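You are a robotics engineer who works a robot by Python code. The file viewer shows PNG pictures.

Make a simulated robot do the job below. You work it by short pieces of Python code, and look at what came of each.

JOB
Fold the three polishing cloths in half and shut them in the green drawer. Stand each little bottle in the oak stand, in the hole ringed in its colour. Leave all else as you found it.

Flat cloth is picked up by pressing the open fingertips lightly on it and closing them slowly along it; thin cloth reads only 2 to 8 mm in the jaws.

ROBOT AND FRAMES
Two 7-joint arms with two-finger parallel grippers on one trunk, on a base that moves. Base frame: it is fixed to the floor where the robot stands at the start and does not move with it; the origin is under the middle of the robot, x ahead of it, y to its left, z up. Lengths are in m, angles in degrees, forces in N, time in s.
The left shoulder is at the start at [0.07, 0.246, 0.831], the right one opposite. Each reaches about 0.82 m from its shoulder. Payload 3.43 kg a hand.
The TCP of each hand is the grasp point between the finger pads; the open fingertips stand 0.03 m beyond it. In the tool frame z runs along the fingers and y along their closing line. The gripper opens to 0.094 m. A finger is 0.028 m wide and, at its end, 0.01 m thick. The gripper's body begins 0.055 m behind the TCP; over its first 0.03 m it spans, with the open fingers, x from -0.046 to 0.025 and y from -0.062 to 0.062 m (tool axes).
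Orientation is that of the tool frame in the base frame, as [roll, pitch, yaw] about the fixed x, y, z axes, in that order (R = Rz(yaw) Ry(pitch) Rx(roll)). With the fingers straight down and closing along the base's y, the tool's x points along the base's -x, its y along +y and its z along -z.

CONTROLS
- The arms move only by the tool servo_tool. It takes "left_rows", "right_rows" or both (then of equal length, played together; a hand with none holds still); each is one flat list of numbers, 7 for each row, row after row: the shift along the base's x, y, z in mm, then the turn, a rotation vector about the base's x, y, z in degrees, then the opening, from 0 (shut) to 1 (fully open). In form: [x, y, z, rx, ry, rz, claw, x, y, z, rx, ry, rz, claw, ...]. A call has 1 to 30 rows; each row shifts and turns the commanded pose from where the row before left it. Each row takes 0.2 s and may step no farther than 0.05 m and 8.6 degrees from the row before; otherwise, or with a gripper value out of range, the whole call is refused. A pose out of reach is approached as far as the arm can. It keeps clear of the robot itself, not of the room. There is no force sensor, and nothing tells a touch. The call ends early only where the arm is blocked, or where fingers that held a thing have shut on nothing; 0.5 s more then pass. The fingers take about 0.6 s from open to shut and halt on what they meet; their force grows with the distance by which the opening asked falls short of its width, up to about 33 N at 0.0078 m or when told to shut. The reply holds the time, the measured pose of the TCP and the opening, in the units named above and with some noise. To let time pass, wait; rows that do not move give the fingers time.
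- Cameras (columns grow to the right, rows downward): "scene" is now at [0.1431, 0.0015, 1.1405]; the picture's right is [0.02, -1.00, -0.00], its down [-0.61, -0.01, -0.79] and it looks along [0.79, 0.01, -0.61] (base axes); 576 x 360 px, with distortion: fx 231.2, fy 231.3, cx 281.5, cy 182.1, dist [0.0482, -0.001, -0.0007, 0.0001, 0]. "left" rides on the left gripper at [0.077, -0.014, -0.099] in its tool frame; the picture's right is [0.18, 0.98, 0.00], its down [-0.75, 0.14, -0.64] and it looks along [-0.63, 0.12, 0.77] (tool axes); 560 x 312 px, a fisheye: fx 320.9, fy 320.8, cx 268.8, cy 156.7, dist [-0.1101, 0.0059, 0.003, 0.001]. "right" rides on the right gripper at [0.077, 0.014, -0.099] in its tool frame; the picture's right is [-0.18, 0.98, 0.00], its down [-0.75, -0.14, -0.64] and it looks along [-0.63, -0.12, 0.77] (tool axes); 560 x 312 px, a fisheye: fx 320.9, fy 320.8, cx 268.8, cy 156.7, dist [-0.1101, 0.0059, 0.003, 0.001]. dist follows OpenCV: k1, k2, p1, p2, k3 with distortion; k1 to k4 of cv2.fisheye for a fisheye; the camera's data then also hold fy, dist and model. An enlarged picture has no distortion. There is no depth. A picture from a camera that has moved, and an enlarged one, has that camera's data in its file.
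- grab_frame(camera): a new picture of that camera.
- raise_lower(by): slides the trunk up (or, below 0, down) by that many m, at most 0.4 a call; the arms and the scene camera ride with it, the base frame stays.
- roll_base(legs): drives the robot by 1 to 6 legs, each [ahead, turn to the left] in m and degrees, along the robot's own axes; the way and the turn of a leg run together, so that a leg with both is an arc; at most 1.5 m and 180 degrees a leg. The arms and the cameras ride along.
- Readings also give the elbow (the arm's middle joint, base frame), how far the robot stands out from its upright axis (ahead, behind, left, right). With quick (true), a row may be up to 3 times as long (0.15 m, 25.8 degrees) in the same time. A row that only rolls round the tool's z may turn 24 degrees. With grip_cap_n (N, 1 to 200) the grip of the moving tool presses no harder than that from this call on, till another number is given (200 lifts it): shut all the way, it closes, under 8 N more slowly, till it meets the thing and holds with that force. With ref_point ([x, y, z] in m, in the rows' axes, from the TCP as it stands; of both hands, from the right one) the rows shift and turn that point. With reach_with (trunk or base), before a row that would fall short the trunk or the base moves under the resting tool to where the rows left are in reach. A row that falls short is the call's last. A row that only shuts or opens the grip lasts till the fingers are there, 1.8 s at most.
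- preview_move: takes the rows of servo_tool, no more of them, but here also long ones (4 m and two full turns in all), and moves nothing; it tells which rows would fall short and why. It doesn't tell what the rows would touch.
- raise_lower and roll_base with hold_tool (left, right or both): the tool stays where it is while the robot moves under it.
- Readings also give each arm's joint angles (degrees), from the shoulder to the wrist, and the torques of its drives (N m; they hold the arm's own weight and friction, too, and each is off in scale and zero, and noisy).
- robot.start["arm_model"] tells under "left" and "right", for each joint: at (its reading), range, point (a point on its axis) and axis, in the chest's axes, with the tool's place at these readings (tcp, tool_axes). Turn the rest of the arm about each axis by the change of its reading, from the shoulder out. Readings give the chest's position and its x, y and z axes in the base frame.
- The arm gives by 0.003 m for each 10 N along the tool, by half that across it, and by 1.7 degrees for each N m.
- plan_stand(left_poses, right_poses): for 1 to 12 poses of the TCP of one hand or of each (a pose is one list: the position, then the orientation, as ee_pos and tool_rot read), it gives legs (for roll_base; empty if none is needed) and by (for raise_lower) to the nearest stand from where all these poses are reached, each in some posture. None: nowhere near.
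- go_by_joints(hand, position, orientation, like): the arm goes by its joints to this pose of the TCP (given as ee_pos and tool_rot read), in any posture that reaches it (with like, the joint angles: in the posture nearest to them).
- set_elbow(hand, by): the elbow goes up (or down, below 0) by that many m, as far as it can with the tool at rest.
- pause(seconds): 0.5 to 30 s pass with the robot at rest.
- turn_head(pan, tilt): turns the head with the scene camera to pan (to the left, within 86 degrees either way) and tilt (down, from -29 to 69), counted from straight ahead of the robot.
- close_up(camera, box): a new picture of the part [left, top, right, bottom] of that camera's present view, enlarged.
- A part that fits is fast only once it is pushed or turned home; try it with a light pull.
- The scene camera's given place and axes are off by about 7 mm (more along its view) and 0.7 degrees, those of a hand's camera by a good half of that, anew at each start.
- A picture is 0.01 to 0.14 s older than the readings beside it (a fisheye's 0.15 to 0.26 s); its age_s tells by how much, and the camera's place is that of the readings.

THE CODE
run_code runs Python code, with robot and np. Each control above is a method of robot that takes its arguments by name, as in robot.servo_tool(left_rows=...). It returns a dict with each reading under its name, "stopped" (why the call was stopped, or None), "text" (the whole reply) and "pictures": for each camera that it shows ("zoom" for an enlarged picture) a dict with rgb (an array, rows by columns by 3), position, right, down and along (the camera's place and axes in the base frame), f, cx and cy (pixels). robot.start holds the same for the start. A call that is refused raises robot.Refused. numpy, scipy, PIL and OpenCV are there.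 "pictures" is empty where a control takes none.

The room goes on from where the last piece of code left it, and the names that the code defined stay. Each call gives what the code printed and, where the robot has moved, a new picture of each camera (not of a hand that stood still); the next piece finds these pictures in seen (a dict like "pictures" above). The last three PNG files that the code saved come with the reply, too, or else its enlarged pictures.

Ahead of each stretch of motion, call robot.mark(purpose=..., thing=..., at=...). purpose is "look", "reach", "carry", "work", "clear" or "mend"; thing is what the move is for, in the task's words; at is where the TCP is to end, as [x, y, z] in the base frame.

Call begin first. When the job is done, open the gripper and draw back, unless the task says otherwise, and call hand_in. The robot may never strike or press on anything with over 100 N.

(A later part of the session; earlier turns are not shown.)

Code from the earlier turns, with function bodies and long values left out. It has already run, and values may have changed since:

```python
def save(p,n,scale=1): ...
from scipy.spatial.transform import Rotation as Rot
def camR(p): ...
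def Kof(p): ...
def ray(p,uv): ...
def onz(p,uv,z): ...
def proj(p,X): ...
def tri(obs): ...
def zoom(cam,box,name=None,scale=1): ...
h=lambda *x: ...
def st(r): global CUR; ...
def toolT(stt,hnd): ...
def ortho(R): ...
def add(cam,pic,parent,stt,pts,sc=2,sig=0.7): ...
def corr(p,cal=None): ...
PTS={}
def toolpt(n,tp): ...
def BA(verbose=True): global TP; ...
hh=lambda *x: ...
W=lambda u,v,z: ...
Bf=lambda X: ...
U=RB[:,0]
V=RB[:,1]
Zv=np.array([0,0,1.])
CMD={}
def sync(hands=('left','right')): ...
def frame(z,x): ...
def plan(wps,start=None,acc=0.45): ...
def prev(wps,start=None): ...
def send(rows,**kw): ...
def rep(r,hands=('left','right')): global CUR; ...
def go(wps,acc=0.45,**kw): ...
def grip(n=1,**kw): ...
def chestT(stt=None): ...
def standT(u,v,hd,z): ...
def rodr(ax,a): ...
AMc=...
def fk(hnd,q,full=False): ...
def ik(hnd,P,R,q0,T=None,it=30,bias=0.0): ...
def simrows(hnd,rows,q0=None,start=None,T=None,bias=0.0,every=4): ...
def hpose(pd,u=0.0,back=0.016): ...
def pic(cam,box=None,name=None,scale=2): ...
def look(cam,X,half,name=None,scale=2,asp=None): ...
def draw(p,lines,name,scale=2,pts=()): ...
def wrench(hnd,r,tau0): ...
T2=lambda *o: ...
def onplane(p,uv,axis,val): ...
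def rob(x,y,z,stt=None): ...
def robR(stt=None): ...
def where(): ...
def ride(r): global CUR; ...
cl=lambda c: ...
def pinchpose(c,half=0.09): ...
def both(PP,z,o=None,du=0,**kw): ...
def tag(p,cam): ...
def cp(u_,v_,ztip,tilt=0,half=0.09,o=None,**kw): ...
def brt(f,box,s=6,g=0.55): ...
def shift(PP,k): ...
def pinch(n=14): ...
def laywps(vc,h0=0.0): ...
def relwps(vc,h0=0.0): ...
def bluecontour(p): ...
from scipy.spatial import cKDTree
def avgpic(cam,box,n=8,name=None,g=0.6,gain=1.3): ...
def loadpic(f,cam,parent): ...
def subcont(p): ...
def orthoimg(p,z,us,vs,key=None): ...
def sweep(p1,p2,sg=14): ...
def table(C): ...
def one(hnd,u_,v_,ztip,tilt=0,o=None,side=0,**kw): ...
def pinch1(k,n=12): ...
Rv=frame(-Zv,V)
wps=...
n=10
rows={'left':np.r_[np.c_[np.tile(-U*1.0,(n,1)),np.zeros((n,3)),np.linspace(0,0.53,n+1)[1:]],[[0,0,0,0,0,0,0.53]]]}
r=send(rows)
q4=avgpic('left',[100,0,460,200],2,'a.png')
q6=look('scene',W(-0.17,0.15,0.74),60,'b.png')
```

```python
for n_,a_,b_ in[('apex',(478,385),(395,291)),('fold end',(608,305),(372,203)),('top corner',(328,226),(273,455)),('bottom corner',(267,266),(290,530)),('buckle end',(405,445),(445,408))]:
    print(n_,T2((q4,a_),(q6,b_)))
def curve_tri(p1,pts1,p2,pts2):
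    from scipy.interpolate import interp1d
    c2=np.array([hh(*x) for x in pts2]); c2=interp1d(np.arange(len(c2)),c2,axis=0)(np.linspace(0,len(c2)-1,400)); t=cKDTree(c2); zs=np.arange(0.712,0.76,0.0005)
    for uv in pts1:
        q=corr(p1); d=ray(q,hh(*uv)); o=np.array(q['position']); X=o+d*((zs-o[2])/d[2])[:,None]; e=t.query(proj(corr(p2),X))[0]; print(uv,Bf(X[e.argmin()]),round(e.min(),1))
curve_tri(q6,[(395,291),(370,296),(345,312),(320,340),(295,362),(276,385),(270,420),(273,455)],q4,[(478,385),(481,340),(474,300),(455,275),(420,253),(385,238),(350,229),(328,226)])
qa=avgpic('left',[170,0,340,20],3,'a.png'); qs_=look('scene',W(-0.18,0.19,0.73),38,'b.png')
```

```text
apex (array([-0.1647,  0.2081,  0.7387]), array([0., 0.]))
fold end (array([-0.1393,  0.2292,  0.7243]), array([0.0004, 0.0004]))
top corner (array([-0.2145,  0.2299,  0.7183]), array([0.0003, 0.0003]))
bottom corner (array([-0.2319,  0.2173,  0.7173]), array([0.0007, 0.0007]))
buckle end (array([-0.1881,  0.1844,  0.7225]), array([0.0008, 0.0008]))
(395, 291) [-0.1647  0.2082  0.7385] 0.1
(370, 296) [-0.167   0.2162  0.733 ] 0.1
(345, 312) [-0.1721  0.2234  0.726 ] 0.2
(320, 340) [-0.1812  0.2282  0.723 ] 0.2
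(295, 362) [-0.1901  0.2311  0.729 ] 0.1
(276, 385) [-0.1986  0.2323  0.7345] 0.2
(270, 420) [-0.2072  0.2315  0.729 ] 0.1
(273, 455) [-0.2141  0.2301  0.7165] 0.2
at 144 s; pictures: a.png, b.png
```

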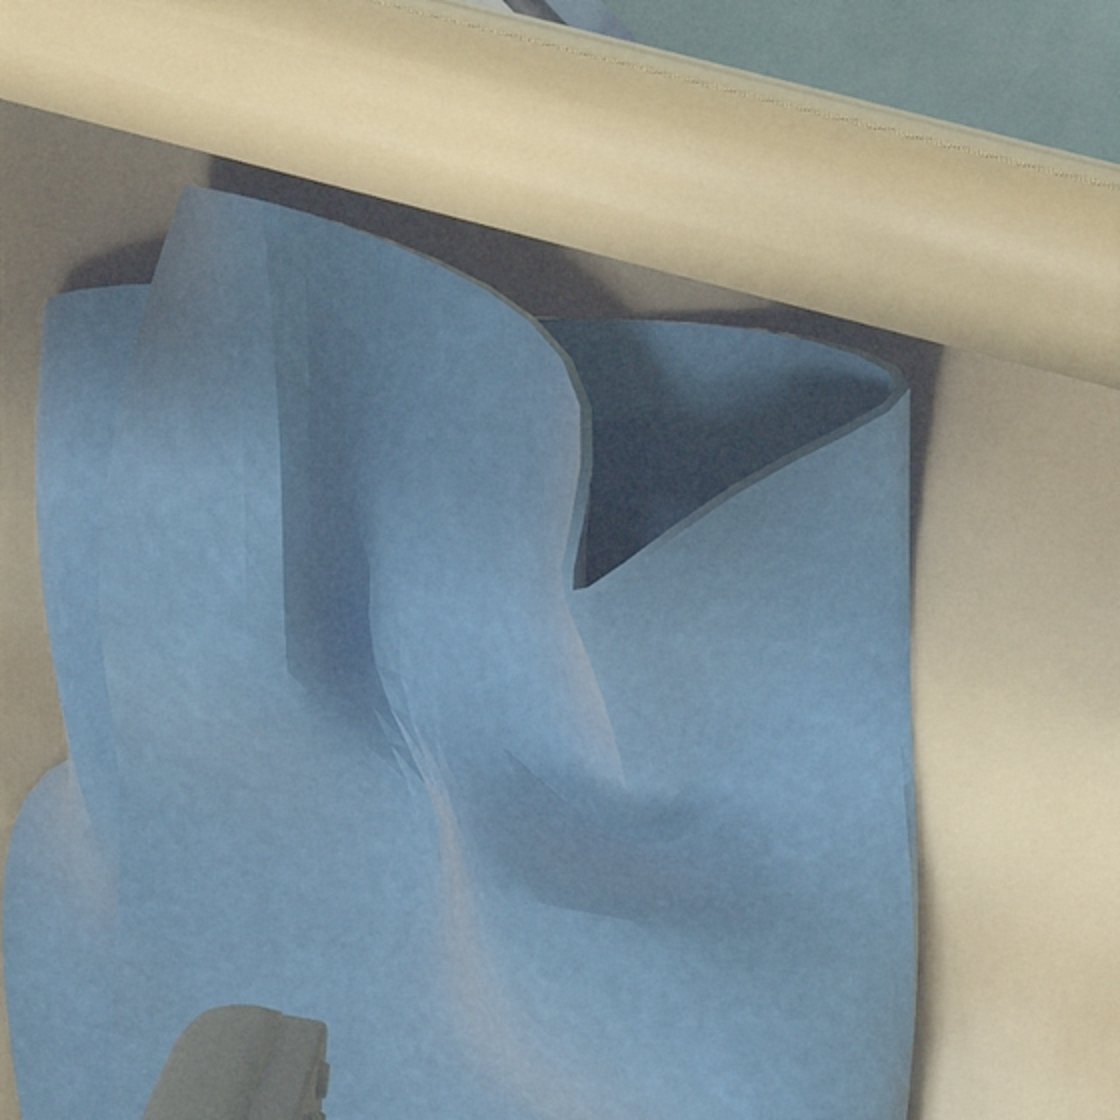

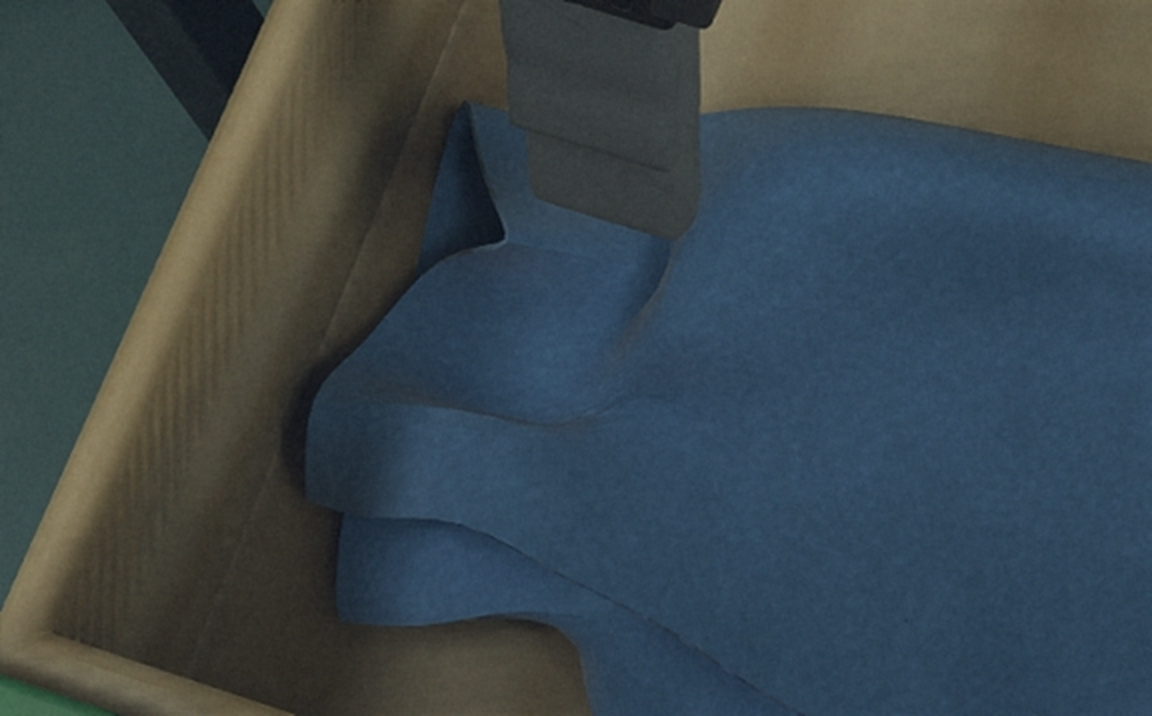

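```python
robot.mark(purpose='mend',thing='blue polishing cloth: smooth its left end',at=list(W(-0.115,0.208,0.749)))
wps=[dict(left=(W(-0.149,0.206,0.79),Rv,0.0),v=0.025,r=0.012),dict(left=(W(-0.149,0.206,0.757),Rv,0),v=0.012,r=0.002),dict(left=(W(-0.148,0.206,0.749),Rv,0),v=0.005)]
go(wps)
go([dict(left=(W(-0.114,0.207,0.749),Rv,0),v=0.007),dict(left=(W(-0.114,0.207,0.768),Rv,0),v=0.015,r=0.006),one('left',-0.10,0.18,0.79,-12,0.3,v=0.025)])
q4=avgpic('left',[100,0,460,200],2,'a.png'); q6=look('scene',W(-0.17,0.15,0.74),60,'b.png')
```

```text
t 145.9 stopped None chest z 1.1309
  left uvz [-0.149   0.2059  0.7521] err mm [-1.  -0.1  3.1] deg 0.2 w 0.0 q [121.1, 0.1, 23.3, 125.1, -88.5, -22.9, 6.4] tau [7.49, 1.21, 1.7, -0.64, 0.0, 0.03, -0.05] elb [-0.17  0.32  1.26]
t 148.5 stopped None chest z 1.1307
  left uvz [-0.0942  0.1797  0.8215] err mm [-0.6 -0.3  1.2] deg 0.3 w 0.0281 q [120.1, 10.5, 38.2, 111.5, -40.0, -55.2, -25.2] tau [10.78, 1.09, 3.38, -1.93, 0.13, -0.2, -0.11] elb [-0.19  0.36  1.25]
at 148 s; pictures: scene, left, a.png, b.png
```

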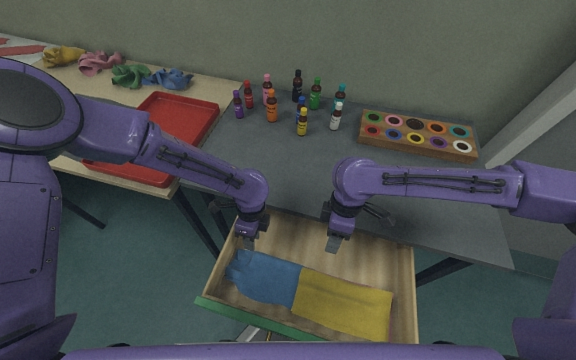

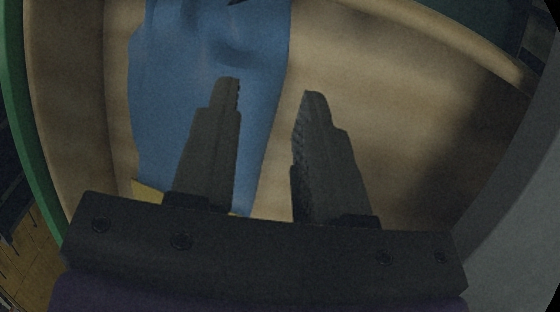

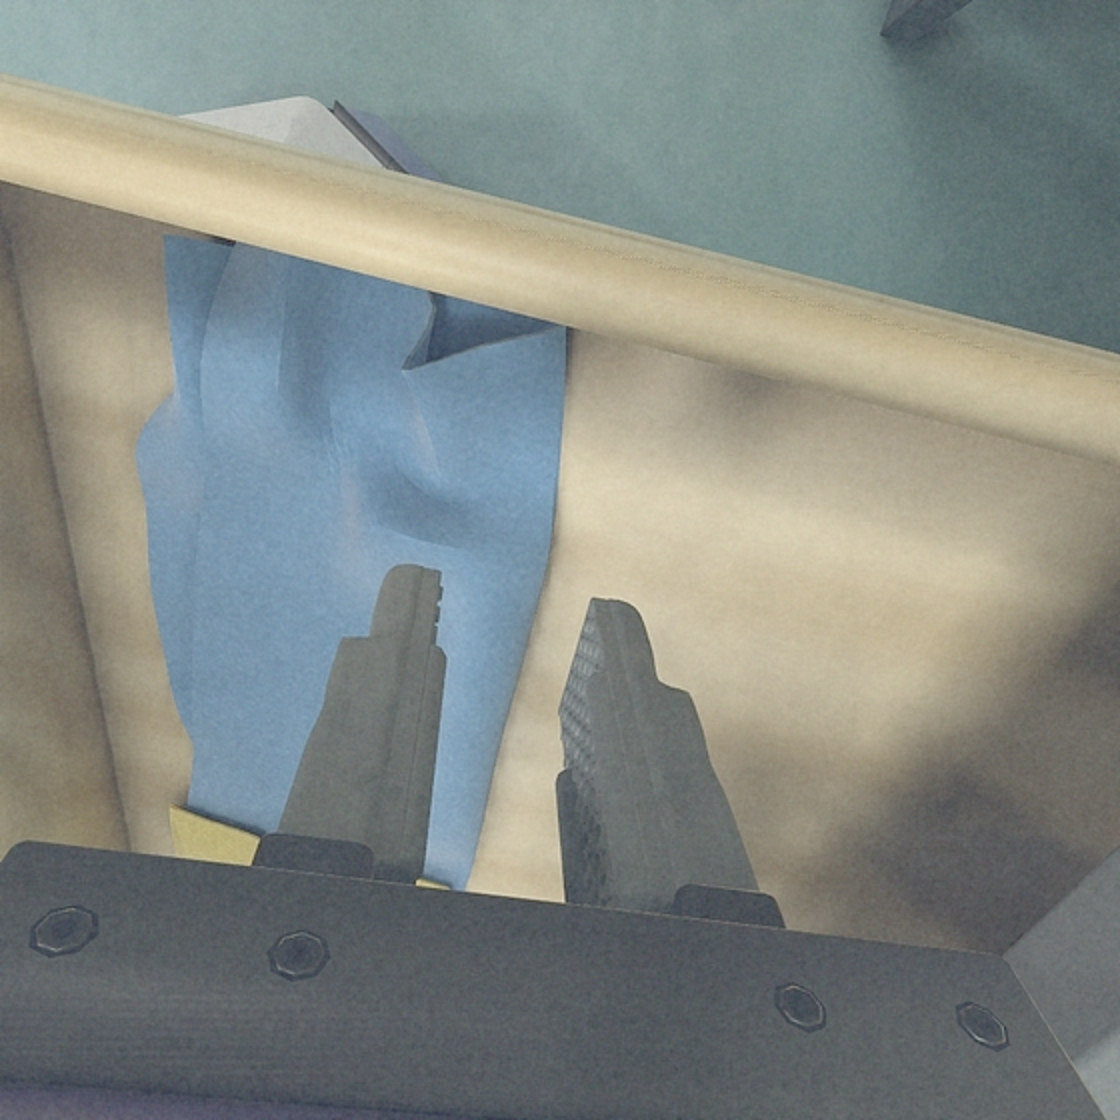

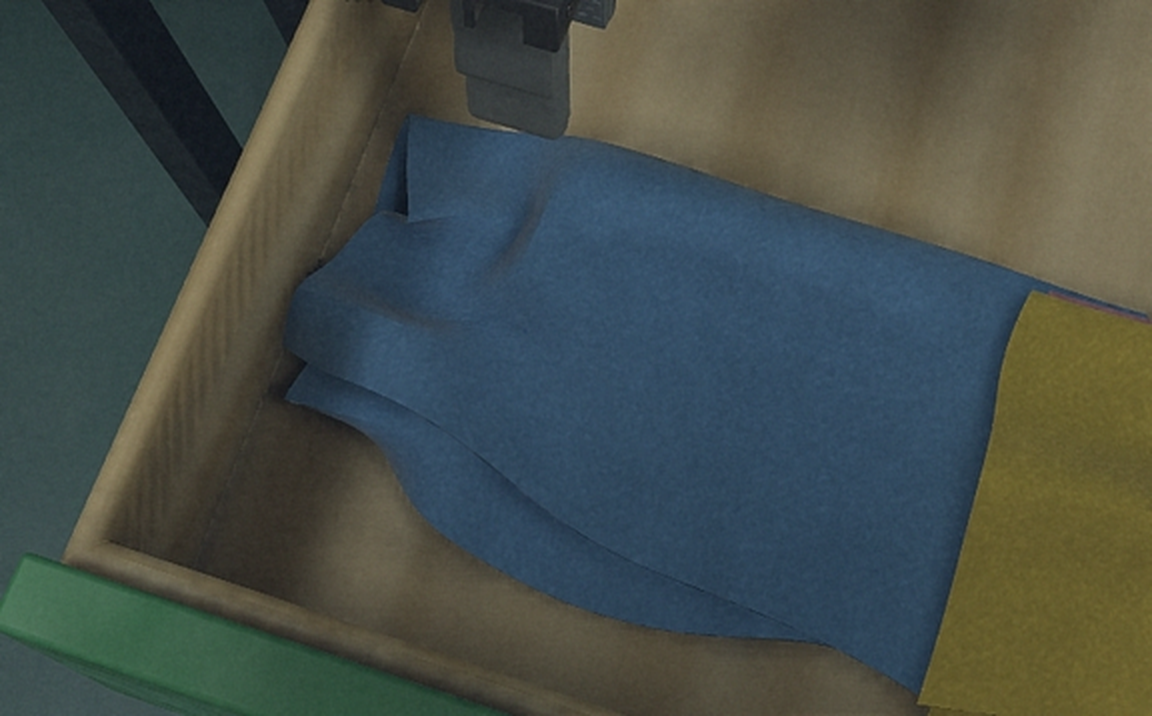

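```python
for n_,a_,b_ in[('apex',(403,370),(409,221)),('fold end',(567,327),(411,116)),('bottom corner',(164,236),(287,401))]:
    print(n_,T2((q4,a_),(q6,b_)))
for n_,uv in[('top corner',(286,346)),('top edge',(350,385)),('top edge',(400,410)),('top edge',(450,440)),('bot edge',(350,425)),('bot edge',(390,460)),('bot edge',(440,535)),('buckle',(340,288)),('buckle',(420,320)),('fold',(480,128)),('fold',(600,143))]:
    print(n_,onplane(q6,hh(*uv),2,0.723))
```

```text
apex (array([-0.1435,  0.2131,  0.7359]), array([0.0001, 0.0001]))
fold end (array([-0.1091,  0.2284,  0.7225]), array([0.0001, 0.0001]))
bottom corner (array([-0.2019,  0.2275,  0.7358]), array([0.0002, 0.0002]))
top corner [-0.1854  0.2375  0.723 ]
top edge [-0.1904  0.2146  0.723 ]
top edge [-0.1928  0.1976  0.723 ]
top edge [-0.1964  0.1803  0.723 ]
bot edge [-0.2008  0.2101  0.723 ]
bot edge [-0.2065  0.1951  0.723 ]
bot edge [-0.2212  0.1735  0.723 ]
buckle [-0.1652  0.2287  0.723 ]
buckle [-0.1671  0.2017  0.723 ]
fold [-0.1068  0.2058  0.723 ]
fold [-0.1006  0.1675  0.723 ]
at 148 s; pictures: none, as the robot has not moved
```

```python
wps=[dict(left=(W(-0.1495,0.207,0.79),Rv,0.565),v=0.025,r=0.012),dict(left=(W(-0.1495,0.207,0.758),Rv,None),v=0.012,r=0.002),dict(left=(W(-0.1495,0.207,0.7485),Rv,None),v=0.005)]
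go(wps)
q6=look('scene',W(-0.17,0.15,0.74),60,'c.png')
n=9; dw=0.039
rows={'left':np.r_[np.c_[np.tile(-U*dw*500/n,(n,1)),np.zeros((n,3)),np.linspace(0.565,0.565+dw/0.094,n+1)[1:]],[[0,0,0,0,0,0,0.565+dw/0.094]]]}
r=send(rows); CMD['left'][0]=CMD['left'][0]-U*dw/2; CMD['left'][2]=0.565+dw/0.094; rep(r,['left'])
go([dict(left=(W(-0.169,0.207,0.77),Rv,None),v=0.015,r=0.006),one('left',-0.14,0.17,0.80,-15,0.8,v=0.025)])
q4=avgpic('left',[100,0,460,200],2,'a.png'); q6=look('scene',W(-0.17,0.15,0.74),60,'b.png')
```

```text
t 150.6 stopped None chest z 1.1303
  left uvz [-0.1503  0.2067  0.752 ] err mm [-0.8 -0.3  3.5] deg 0.1 w 0.0518 q [122.6, -3.1, 21.9, 125.4, -88.8, -19.3, 7.0] tau [7.94, 0.99, 1.26, -0.82, 0.02, 0.05, -0.01] elb [-0.18  0.3   1.26]
t 152.8 stopped None chest z 1.1302
  left uvz [-0.1685  0.206   0.7514] err mm [ 0.5 -1.   2.9] deg 0.6 w 0.0918 q [122.7, -3.1, 22.0, 128.4, -96.6, -20.0, 16.0] tau [5.83, 1.57, 1.18, 0.5, -0.03, -0.11, 0.06] elb [-0.18  0.3   1.26]
t 154.8 stopped None chest z 1.1313
  left uvz [-0.1321  0.1694  0.8315] err mm [-0.1 -0.6  1.6] deg 0.1 w 0.0742 q [123.4, 9.8, 38.3, 117.7, -37.7, -54.0, -23.5] tau [10.14, 1.3, 3.54, -1.34, -0.03, -0.03, -0.03] elb [-0.2   0.36  1.27]
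at 155 s; pictures: scene, left, c.png, a.png, b.png
```

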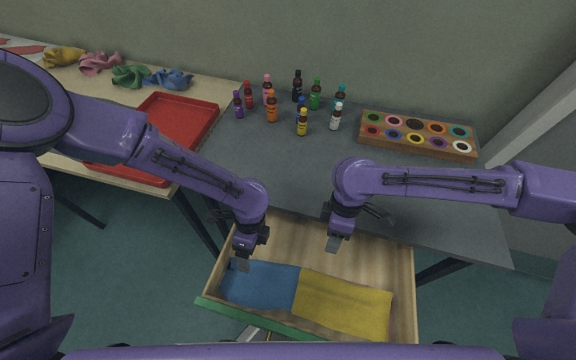

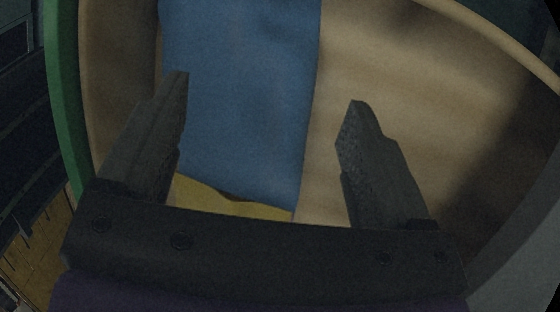

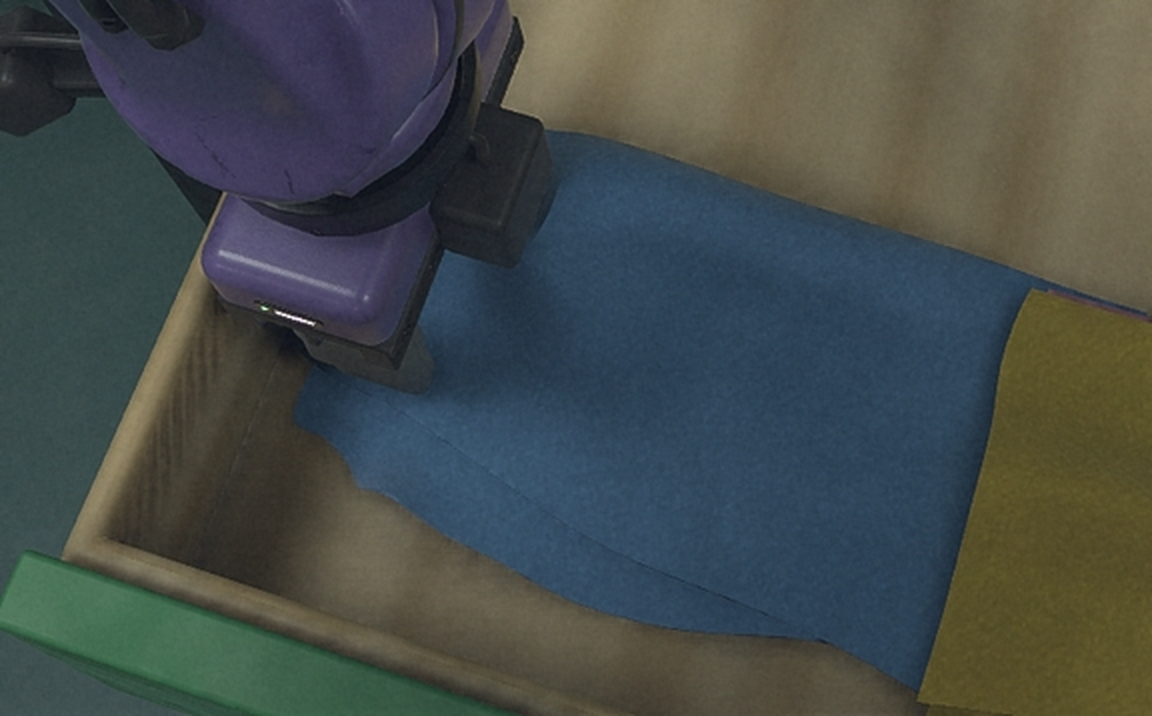

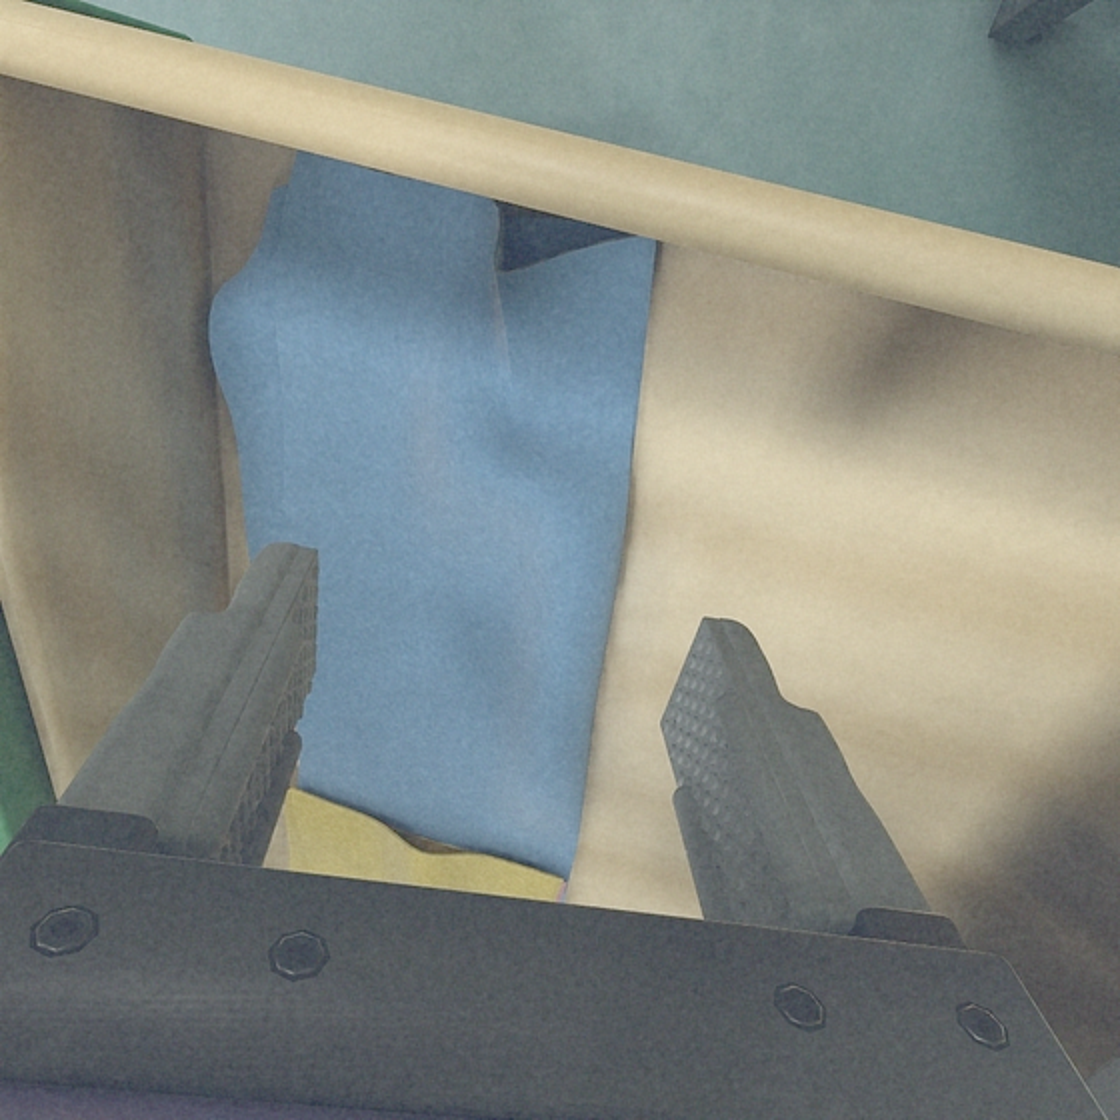

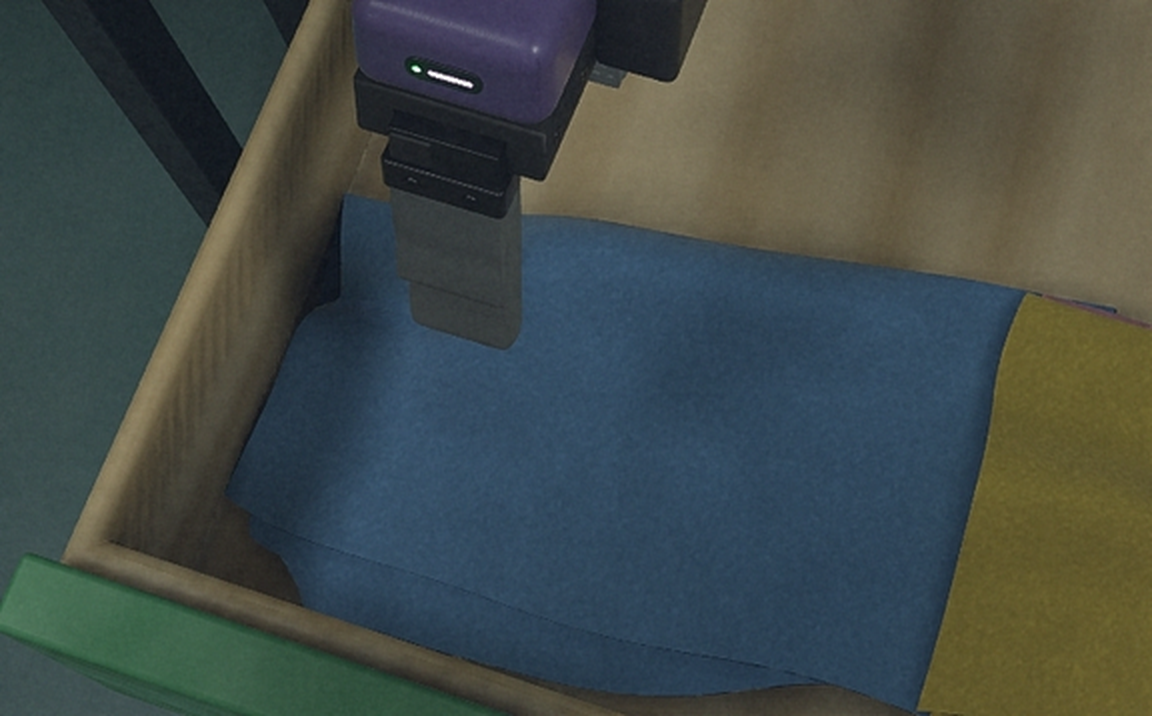

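```python
qa=avgpic('left',[120,0,300,10],4,'a.png'); 
par=pic('scene'); uv=proj(corr(par),W(-0.2,0.19,0.725)); qs_=avgpic('scene',[uv[0]-35,uv[1]-22,uv[0]+35,uv[1]+22],4,'b.png')
for n_,a_,b_ in[('apex',(502,272),(338,300)),('fold end',(658,240),(346,195))]:
    print(n_,T2((q4,a_),(q6,b_)))
for n_,uv in[('top corner',(226,494)),('top edge',(330,548)),('top edge',(450,582)),('top edge',(600,632)),('top edge',(800,682)),('bot edge',(250,528)),('bot edge',(282,558)),('bot edge',(300,598)),('bot edge',(600,690)),('fold',(560,215)),('fold',(750,250))]:
    print(n_,onplane(q6,hh(*uv),2,0.721))
```

```text
apex (array([-0.17  ,  0.2254,  0.7314]), array([0.0003, 0.0003]))
fold end (array([-0.1375,  0.2383,  0.7214]), array([0.0006, 0.0006]))
top corner [-0.2281  0.2378  0.721 ]
top edge [-0.233  0.203  0.721]
top edge [-0.2316  0.1665  0.721 ]
top edge [-0.2318  0.1211  0.721 ]
top edge [-0.228   0.0632  0.721 ]
bot edge [-0.2345  0.2273  0.721 ]
bot edge [-0.2392  0.2152  0.721 ]
bot edge [-0.2474  0.206   0.721 ]
bot edge [-0.2455  0.1162  0.721 ]
fold [-0.1249  0.1722  0.721 ]
fold [-0.1185  0.112   0.721 ]
at 155 s; pictures: a.png, b.png
```

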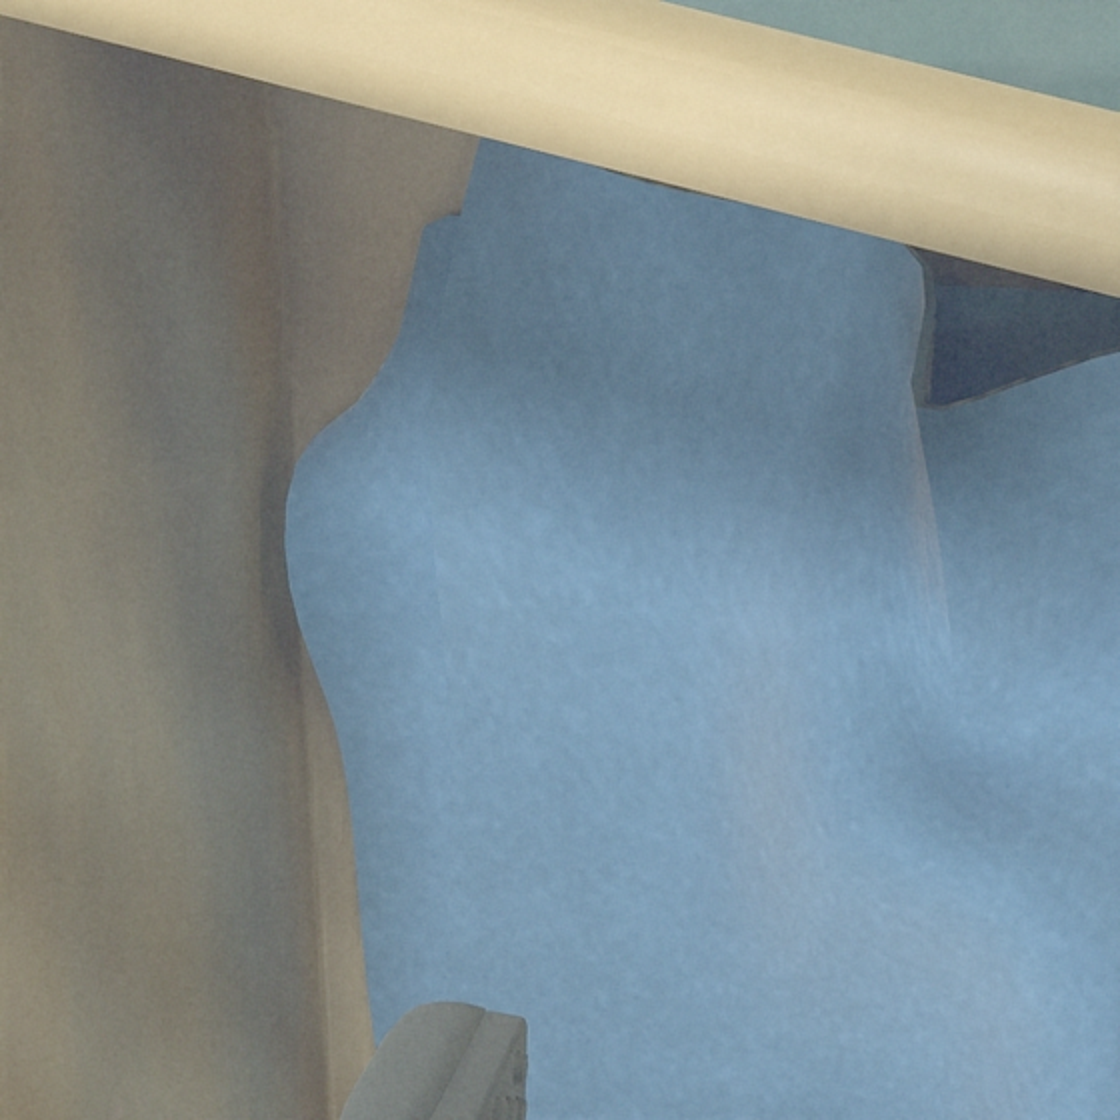

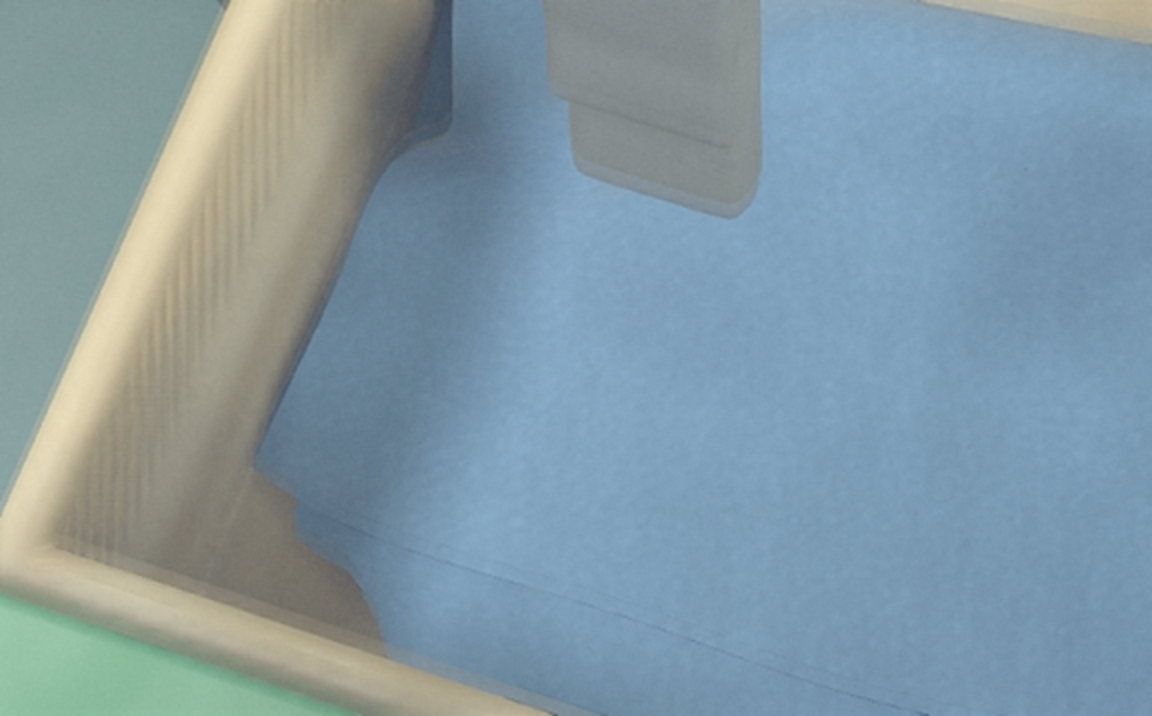

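```python
TILT=np.radians(8)
def Rbot(Ub): return frame(Ub*np.sin(TILT)-Zv*np.cos(TILT),-Ub)
Ub=robR()@np.array([np.cos(np.radians(30)),np.sin(np.radians(30)),0])
goal=rob(0.36,0.38,1.07)
Rmid=Rot.from_euler('z',35,degrees=True).as_matrix()@frame(-Zv-0.1*U,V)
wps=[dict(left=(W(-0.125,0.22,0.93),Rmid,0.7),r=0.05),dict(left=(goal,Rbot(Ub),0.6))]
pv=prev(wps); rows,_=plan(wps); simrows('left',rows['left'])
# posture check for the bottle stand
Tb=standT(-0.21,-0.16,-30,1.131); q=simrows('left',rows['left'],every=0)
for n_,(u_,v_) in dict(white=(0.366,0.032),Hwhite=(0.354,-0.367),teal=(0.443,0.038),Hteal=(0.424,-0.367),yellow=(0.307,0.138),purple=(0.331,0.381),red=(0.398,0.367),black=(0.491,0.202),Hred=(0.355,-0.095)).items():
    for z_ in(0.93,1.03):
        q,e,el=ik('left',W(u_,v_,z_),Rbot(U),q,Tb,it=80); print(n_,z_,np.round(q),round(e,4),np.round(Bf(el),2))
```

```text
20 rows; every row is in reach
0 [-0.13  0.17  0.83] [124.  10.  38. 118. -38. -53. -23.] 0.0 [-0.2   0.36  1.27]
4 [-0.13  0.21  0.91] [144.  19.  32. 128. -31. -50.  -6.] 0.0 [-0.28  0.38  1.34]
8 [-0.14  0.28  0.96] [164.  25.  18. 135. -24. -51.   9.] 0.0 [-0.36  0.39  1.38]
12 [-0.16  0.35  1.01] [170.  50.   8. 138. -36. -74.  49.] 0.076 [-0.43  0.48  1.32]
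16 [-0.18  0.43  1.05] [170. -23. -28. 134.  49. -61. -15.] 0.045 [-0.33  0.18  1.39]
19 [-0.19  0.46  1.07] [170. -23. -35. 131.  49. -63.  -5.] 0.027 [-0.33  0.18  1.4 ]
white 0.93 [148.  -2. -37. 120.  49. -37. -24.] 0.0 [ 0.13 -0.06  1.36]
white 1.03 [157. -11. -42. 118.  47. -56. -13.] 0.0 [ 0.07 -0.08  1.39]
Hwhite 0.93 [133. -23.   1.  78.  27. -56.  56.] 0.0002 [ 0.1  -0.19  1.29]
Hwhite 1.03 [143. -21.   3.  75.  30. -70.  60.] 0.0 [ 0.08 -0.16  1.33]
teal 0.93 [148.  19. -27. 101.   9. -40.   8.] 0.0 [0.17 0.03 1.35]
teal 1.03 [159.  14. -29.  99.  13. -56.  14.] 0.0 [0.12 0.03 1.38]
Hteal 0.93 [121. -17.  -4.  59.  26. -65.  57.] 0.0 [ 0.15 -0.18  1.25]
Hteal 1.03 [130. -16.  -3.  56.  30. -79.  61.] 0.0 [ 0.14 -0.16  1.29]
yellow 0.93 [170.  19. -49. 128.   2. -27. -11.] 0.0002 [0.09 0.09 1.39]
yellow 1.03 [170.  -0. -54. 126.  30. -50. -22.] 0.0002 [0.04 0.   1.41]
purple 0.93 [168.  42. -73.  88.  23. -50. -41.] 0.0 [0.13 0.18 1.32]
purple 1.03 [170.  32. -76.  86.  28. -65. -35.] 0.0002 [0.1  0.15 1.36]
red 0.93 [157.  46. -62.  76.  25. -56. -33.] 0.0 [0.16 0.17 1.29]
red 1.03 [162.  38. -67.  73.  29. -70. -27.] 0.0 [0.14 0.15 1.33]
black 0.93 [139.  32. -42.  78.  29. -54. -15.] 0.0 [0.21 0.08 1.29]
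black 1.03 [148.  26. -47.  75.  30. -68.  -8.] 0.0 [0.18 0.07 1.33]
Hred 0.93 [150.  -9. -18. 118.  38. -35.   3.] 0.0 [ 0.1  -0.1   1.37]
Hred 1.03 [162. -14. -21. 116.  39. -54.  12.] 0.0 [ 0.04 -0.09  1.39]
at 155 s; pictures: scene
```

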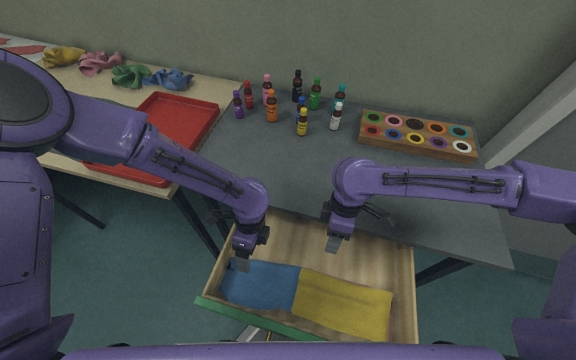

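```python
p=pic('scene',None,'a.png',2)
p2=pic('left',None,'b.png',2)
p3=look('scene',W(-0.16,0.0,0.73),110,'c.png')
```

```text
at 155 s; pictures: a.png, b.png, c.png
```

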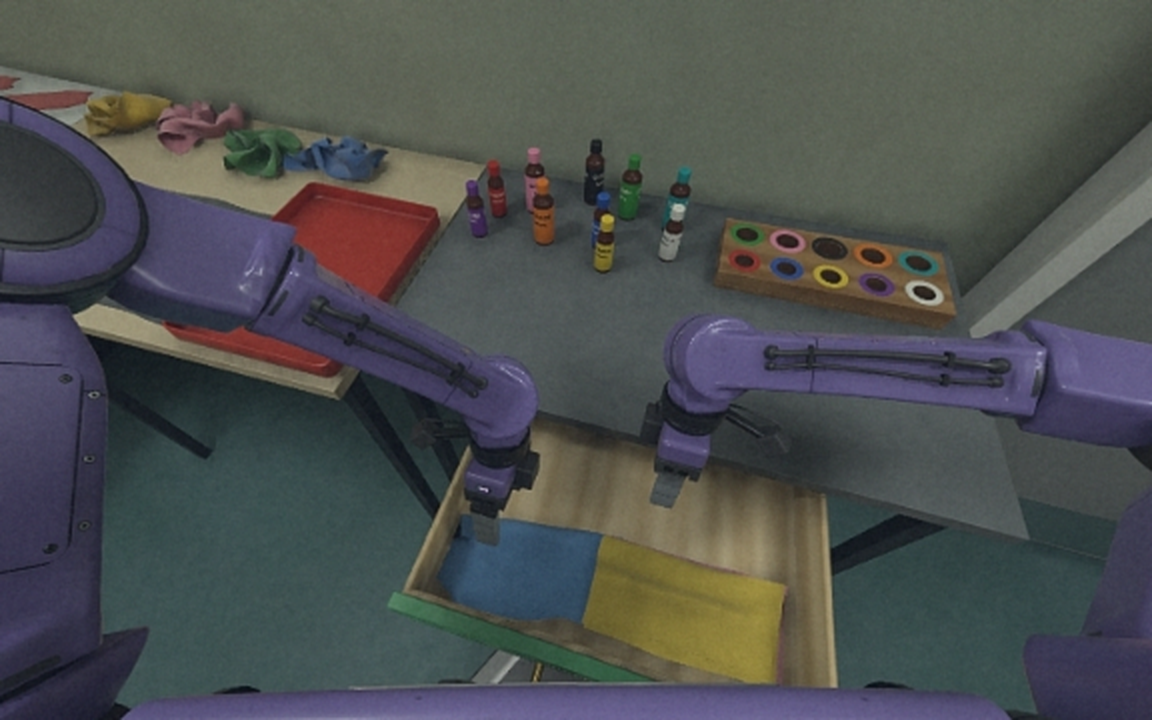

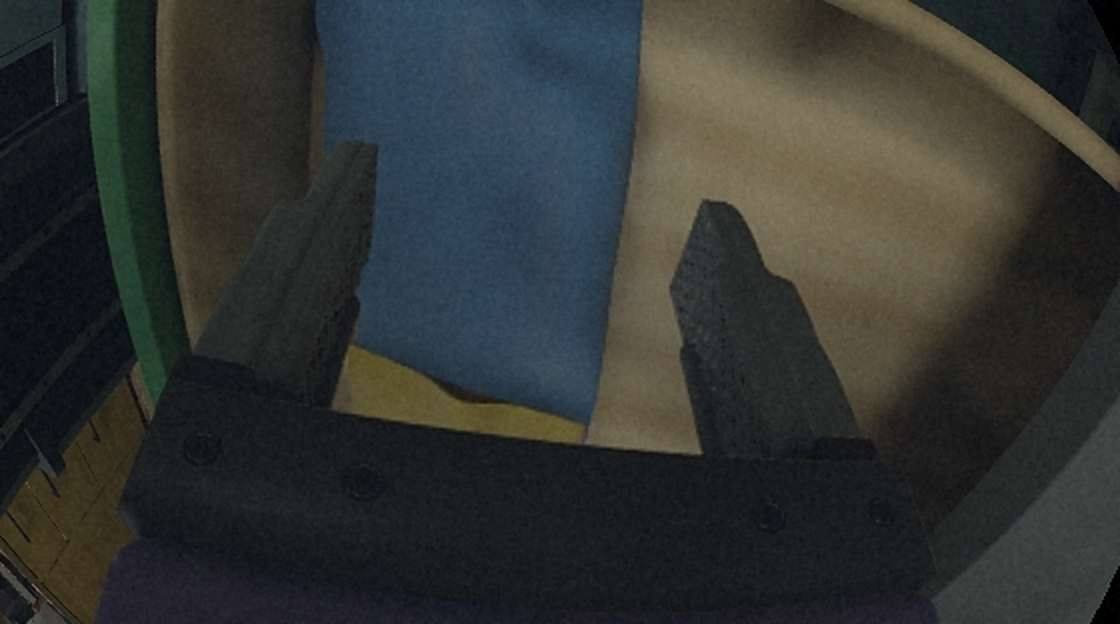

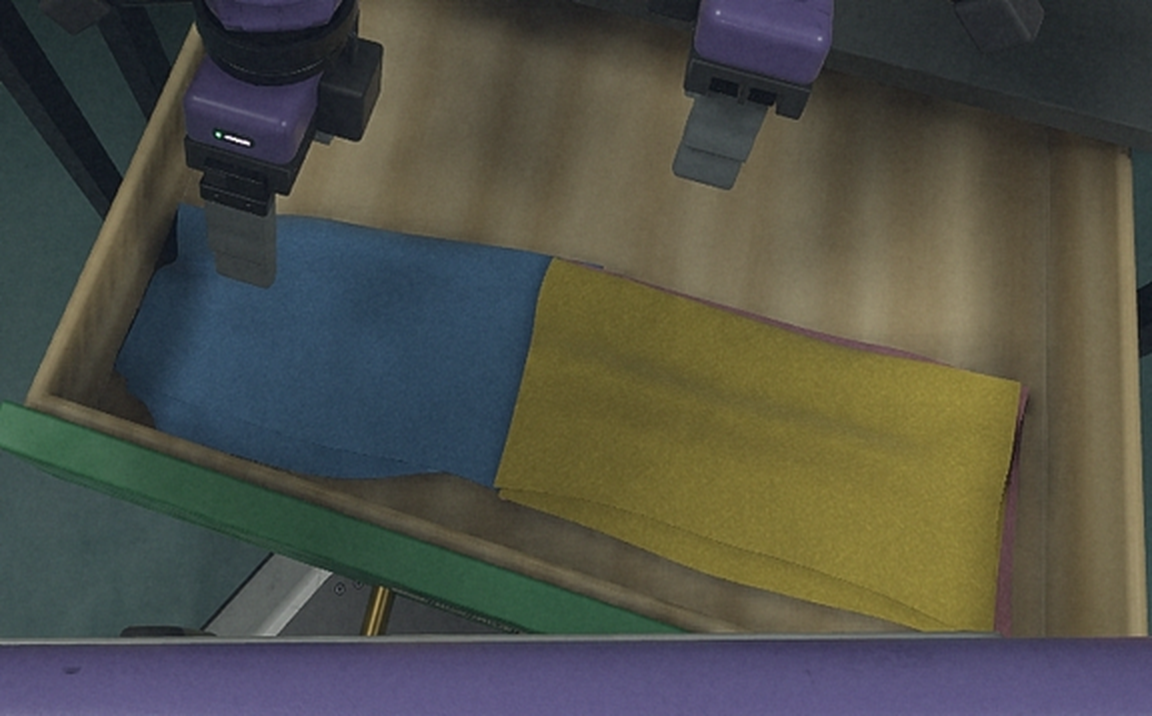

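```python
print(AMc['left']['lo'],AMc['left']['hi'],np.degrees(TILT))
print(np.round(Rmid,2), np.round(Ub,3))
def toCur(stand):
    # map bench-frame poses as seen from a planned stand into the present robot frame
    o,Rs=standT(*stand,0.0); Rn=robR()@Rs.T; on=rob(0,0,0)
    return (lambda P: on+Rn@(P-o)),Rn
ST=(-0.21,-0.16,-30)
fP,Rn=toCur(ST)
Rb=Rn@Rbot(U)
wps=[dict(left=(W(-0.125,0.22,0.93),Rmid,0.7),r=0.05),dict(left=(rob(0.36,0.38,1.05),Rb,0.6))]
rows,cur=plan(wps)
q=simrows('left',rows['left'])
def longrows(hnd,poses,start=None):
    P,R,o=start or CMD[hnd]; out=[]
    for P2,R2 in poses:
        out.append(np.r_[(P2-P)*1000,np.degrees(Rot.from_matrix(R2@R.T).as_rotvec()),0.6]); P,R=P2,R2
    return [float(x) for x in np.array(out).ravel()]
poses=[(W(-0.125,0.22,0.93),Rmid),(rob(0.36,0.38,1.05),Rb)]
for c in ['white','teal','purple']:
    b=Bf(PTS['B_'+c]) if False else PTS['B_'+c]; print(c,np.round(PTS['B_'+c],3),np.round(PTS['H_'+c],3))
```

```text
[ -66.  -23. -147.    2. -164. -164. -172.] [170. 147. 147. 144. 164. 164. 172.] 8.0
[[-0.73  0.68 -0.07]
 [ 0.68  0.73 -0.07]
 [ 0.   -0.1  -1.  ]] [0.524 0.852 0.   ]
0 [-0.13  0.17  0.83] [124.  10.  38. 118. -38. -53. -23.] 0.0 [-0.2   0.36  1.27]
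4 [-0.13  0.21  0.91] [144.  19.  32. 128. -31. -50.  -6.] 0.0 [-0.28  0.38  1.34]
8 [-0.14  0.28  0.96] [163.  25.  18. 135. -25. -50.   9.] 0.0 [-0.36  0.39  1.38]
12 [-0.16  0.35  1.  ] [170.  35.   3. 138. -29. -59.  34.] 0.077 [-0.41  0.43  1.36]
16 [-0.18  0.43  1.03] [170. -23. -27. 135.  51. -58. -18.] 0.026 [-0.33  0.18  1.39]
19 [-0.19  0.46  1.05] [170. -23. -34. 132.  49. -59.  -7.] 0.01 [-0.33  0.18  1.4 ]
white [ 1.032 -0.075  0.953] [ 1.104 -0.468  0.883]
teal [ 1.108 -0.054  0.969] [ 1.172 -0.454  0.883]
purple [0.924 0.258 0.953] [ 1.089 -0.401  0.883]
at 155 s; pictures: none, as the robot has not moved
```

```python
def swing(hnd,P,R,q,dz,T=None,steps=40):
    # move the elbow in z by dz along the null space
    q=np.array(q,float); q,e,el0=ik(hnd,P,R,q,T); c,Rc=T or chestT(); el=el0
    for i in range(400):
        p,r,pts,axs=fk(hnd,q,True); J=np.r_[np.cross(axs,p-pts).T,0.3*axs.T]; n=np.linalg.svd(J)[2][-1]
        e1=fk(hnd,q+n*0.5,True)[2][3]; s=np.sign((e1-pts[3])[2]*dz)
        q,e,el=ik(hnd,P,R,q+s*n*1.0,T)
        if abs(el[2]-el0[2])>=abs(dz): break
    return q,el
q0=np.array(CUR['left_joint angles'])
Tst=standT(*ST,1.131)
for dz in (-0.06,-0.12,-0.18):
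    q,el=swing('left',CMD['left'][0],CMD['left'][1],q0,dz); print('dz',dz,np.round(q),np.round(Bf(el),2))
    wps=[dict(left=(W(-0.125,0.22,0.93),Rmid,0.7),r=0.05),dict(left=(rob(0.38,0.42,1.04),Rb,0.6))]
    rows,cur=plan(wps); q=simrows('left',rows['left'],q0=q,every=10)
    for c in ['white','teal','yellow','purple','black','red']:
        for k in 'BH':
            X=np.array(PTS[k+'_'+c]); X[2]=0.94
            q,e,el=ik('left',X,Rbot(U),q,Tst,it=60); print('   ',k,c,np.round(q),round(e,3),np.round(Bf(el),2))
```

```text
dz -0.06 [110.  23.  50. 118. -50. -71.  -9.] [-0.2   0.42  1.21]
0 [-0.13  0.17  0.83] [111.  23.  50. 118. -50. -70.  -7.] 0.0 [-0.2   0.42  1.21]
10 [-0.15  0.33  0.97] [161.  57.  21. 136. -45. -78.  43.] 0.0 [-0.42  0.51  1.28]
19 [-0.18  0.51  1.04] [ 165.  102.   38.  125.  -37. -144.  115.] 0.0 [-0.5   0.53  1.09]
    B white [ 169.  117.   24.  120.  -63. -137.   97.] 0.0 [0.11 0.24 1.01]
    H white [ 170.  145.  -37.  121.    1. -155.  172.] 0.724 [0.03 0.16 0.88]
    B teal [ 170.  102.    3.  104.  -66. -117.   81.] 0.143 [0.13 0.25 1.06]
    H teal [ 170.  139.  -37.  116.   12. -159.  172.] 0.786 [0.05 0.18 0.9 ]
    B yellow [ 154.  138.   53.  128.  -48. -164.   99.] 0.0 [0.02 0.24 0.95]
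    H yellow [ 170.  119.  -35.  127.   24. -164.  172.] 0.69 [0.09 0.23 0.97]
    B purple [ 170.  147.   53.   99.  164. -150.  -11.] 0.545 [0.04 0.18 0.9 ]
    H purple [ 170.  147.  -16.  107.  164. -164.   34.] 0.742 [0.04 0.16 0.88]
    B black [ 170.  147.   34.   83.  164. -159.    7.] 0.677 [0.05 0.18 0.9 ]
    H black [ 170.  147.   -9.  101.  164. -164.   30.] 0.747 [0.04 0.16 0.88]
    B red [ 170.  144.   53.   80.  164. -155.   -4.] 0.612 [0.05 0.19 0.91]
    H red [ 170.  147.   -8.  118.  164. -164.   34.] 0.628 [0.04 0.16 0.88]
dz -0.12 [ 96.  31.  63. 118. -56. -86.   0.] [-0.21  0.45  1.15]
0 [-0.13  0.17  0.83] [ 97.  31.  63. 118. -56. -86.   2.] 0.0 [-0.22  0.45  1.15]
10 [-0.15  0.33  0.97] [133.  73.  52. 136. -48. -99.  57.] 0.0 [-0.42  0.54  1.19]
19 [-0.18  0.51  1.04] [ 144.   98.   57.  125.  -40. -135.  109.] 0.0 [-0.51  0.53  1.11]
    B white [ 143.  103.   42.  120.  -65. -115.   88.] 0.0 [0.11 0.27 1.08]
    H white [115.  16.  52.  78. -44. -79. 103.] 0.0 [ 0.23 -0.06  1.24]
    B teal [146.  85.  31. 101. -63. -96.  73.] 0.0 [0.16 0.24 1.15]
    H teal [111.  12.  49.  59. -37. -81.  89.] 0.0 [ 0.23 -0.09  1.21]
    B yellow [ 142.  132.   58.  128.  -58. -143.   85.] 0.0 [0.01 0.27 0.98]
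    H yellow [129.  38.  41. 104. -52. -73. 100.] 0.0 [0.23 0.06 1.26]
    B purple [ 161.  133.   74.   88.  -70. -158.   46.] 0.0 [0.05 0.24 0.96]
    H purple [122.  27.  47.  93. -48. -75. 102.] 0.0 [ 0.24 -0.    1.26]
    B black [ 161.   96.   25.   78.  -66. -105.   48.] 0.0 [0.13 0.26 1.1 ]
    H black [126.  32.  36.  88. -43. -71.  86.] 0.0 [0.23 0.03 1.26]
    B red [170.  50. -61.  76.   6. -57. -21.] 0.0 [0.13 0.2  1.29]
    H red [154.  -1. -14. 118.  18. -34.  19.] 0.0 [ 0.11 -0.06  1.38]
dz -0.18 [  82.   35.   78.  118.  -59. -101.    8.] [-0.23  0.46  1.09]
0 [-0.13  0.17  0.83] [  82.   36.   78.  118.  -59. -101.    9.] 0.0 [-0.23  0.47  1.09]
10 [-0.15  0.33  0.97] [ 109.   76.   77.  136.  -48. -107.   62.] 0.0 [-0.42  0.54  1.16]
19 [-0.18  0.51  1.04] [ 116.   97.   83.  125.  -42. -129.  104.] 0.0 [-0.52  0.53  1.13]
    B white [ 112.   99.   69.  120.  -65. -106.   85.] 0.0 [0.11 0.28 1.12]
    H white [102.  23.  72.  78. -56. -94. 112.] 0.0 [ 0.25 -0.04  1.18]
    B teal [ 110.   87.   68.  101.  -64. -100.   74.] 0.0 [0.16 0.25 1.14]
    H teal [100.  18.  72.  59. -53. -94.  98.] 0.0 [ 0.25 -0.07  1.17]
    B yellow [ 119.  125.   71.  128.  -63. -120.   75.] 0.0 [-0.    0.3   1.05]
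    H yellow [113.  48.  62. 104. -59. -90. 109.] 0.0 [0.25 0.09 1.2 ]
    B purple [ 135.  128.   78.   88.  -69. -132.   35.] 0.0 [0.   0.28 1.02]
    H purple [115.  32.  57.  93. -53. -83. 108.] 0.0 [0.25 0.01 1.22]
    B black [ 134.   93.   48.   78.  -64. -101.   46.] 0.0 [0.13 0.26 1.12]
    H black [118.  39.  50.  88. -52. -80.  92.] 0.0 [0.25 0.05 1.23]
    B red [ 152.  119.   64.   76.  -76. -131.   35.] 0.0 [0.07 0.27 1.02]
    H red [143.  68.  30. 118. -62. -85.  96.] 0.0 [0.19 0.2  1.21]
at 155 s; pictures: none, as the robot has not moved
```

```python
robot.mark(purpose='clear',thing='polishing cloths',at=[float(x) for x in rob(0.38,0.40,1.04)])
keep=[CMD['left'][0].copy(),CMD['left'][1].copy(),CMD['left'][2]]
r=robot.set_elbow(hand='left',by=-0.13); ride(r); print(r['left_joint angles'],np.round(Bf(r['left_elbow']),3),np.round(Bf(r['left_ee_pos']),4))
wps=[dict(left=(W(-0.125,0.22,0.93),Rmid,0.7),r=0.05),dict(left=(rob(0.38,0.40,1.04),Rb,0.6))]
pv=prev(wps)
if 'every row is in reach' in pv['text']:
    r=go(wps); print(r['left_joint angles'],np.round(Bf(r['left_elbow']),3))
```

```text
stopped None where [-0.4278 -0.0035 16.3224] chest [0.2639, -0.2743, 1.1309] [0.1, 54.9]
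[93.8, 31.8, 66.3, 117.8, -56.6, -89.2, 2.0] [-0.217  0.453  1.136] [-0.1319  0.1696  0.8309]
20 rows; every row is in reach
t 160.8 stopped None chest z 1.1306
  left uvz [-0.1756  0.4872  1.0402] err mm [-0.1  0.   0.2] deg 0.4 w 0.0583 q [141.8, 95.8, 58.3, 127.1, -39.7, -132.9, 110.5] tau [4.76, -8.35, 6.1, -0.75, 0.0, -0.08, -0.03] elb [-0.5   0.54  1.12]
[141.8, 95.8, 58.3, 127.1, -39.7, -132.9, 110.5] [-0.503  0.536  1.118]
at 161 s; pictures: scene, left
```

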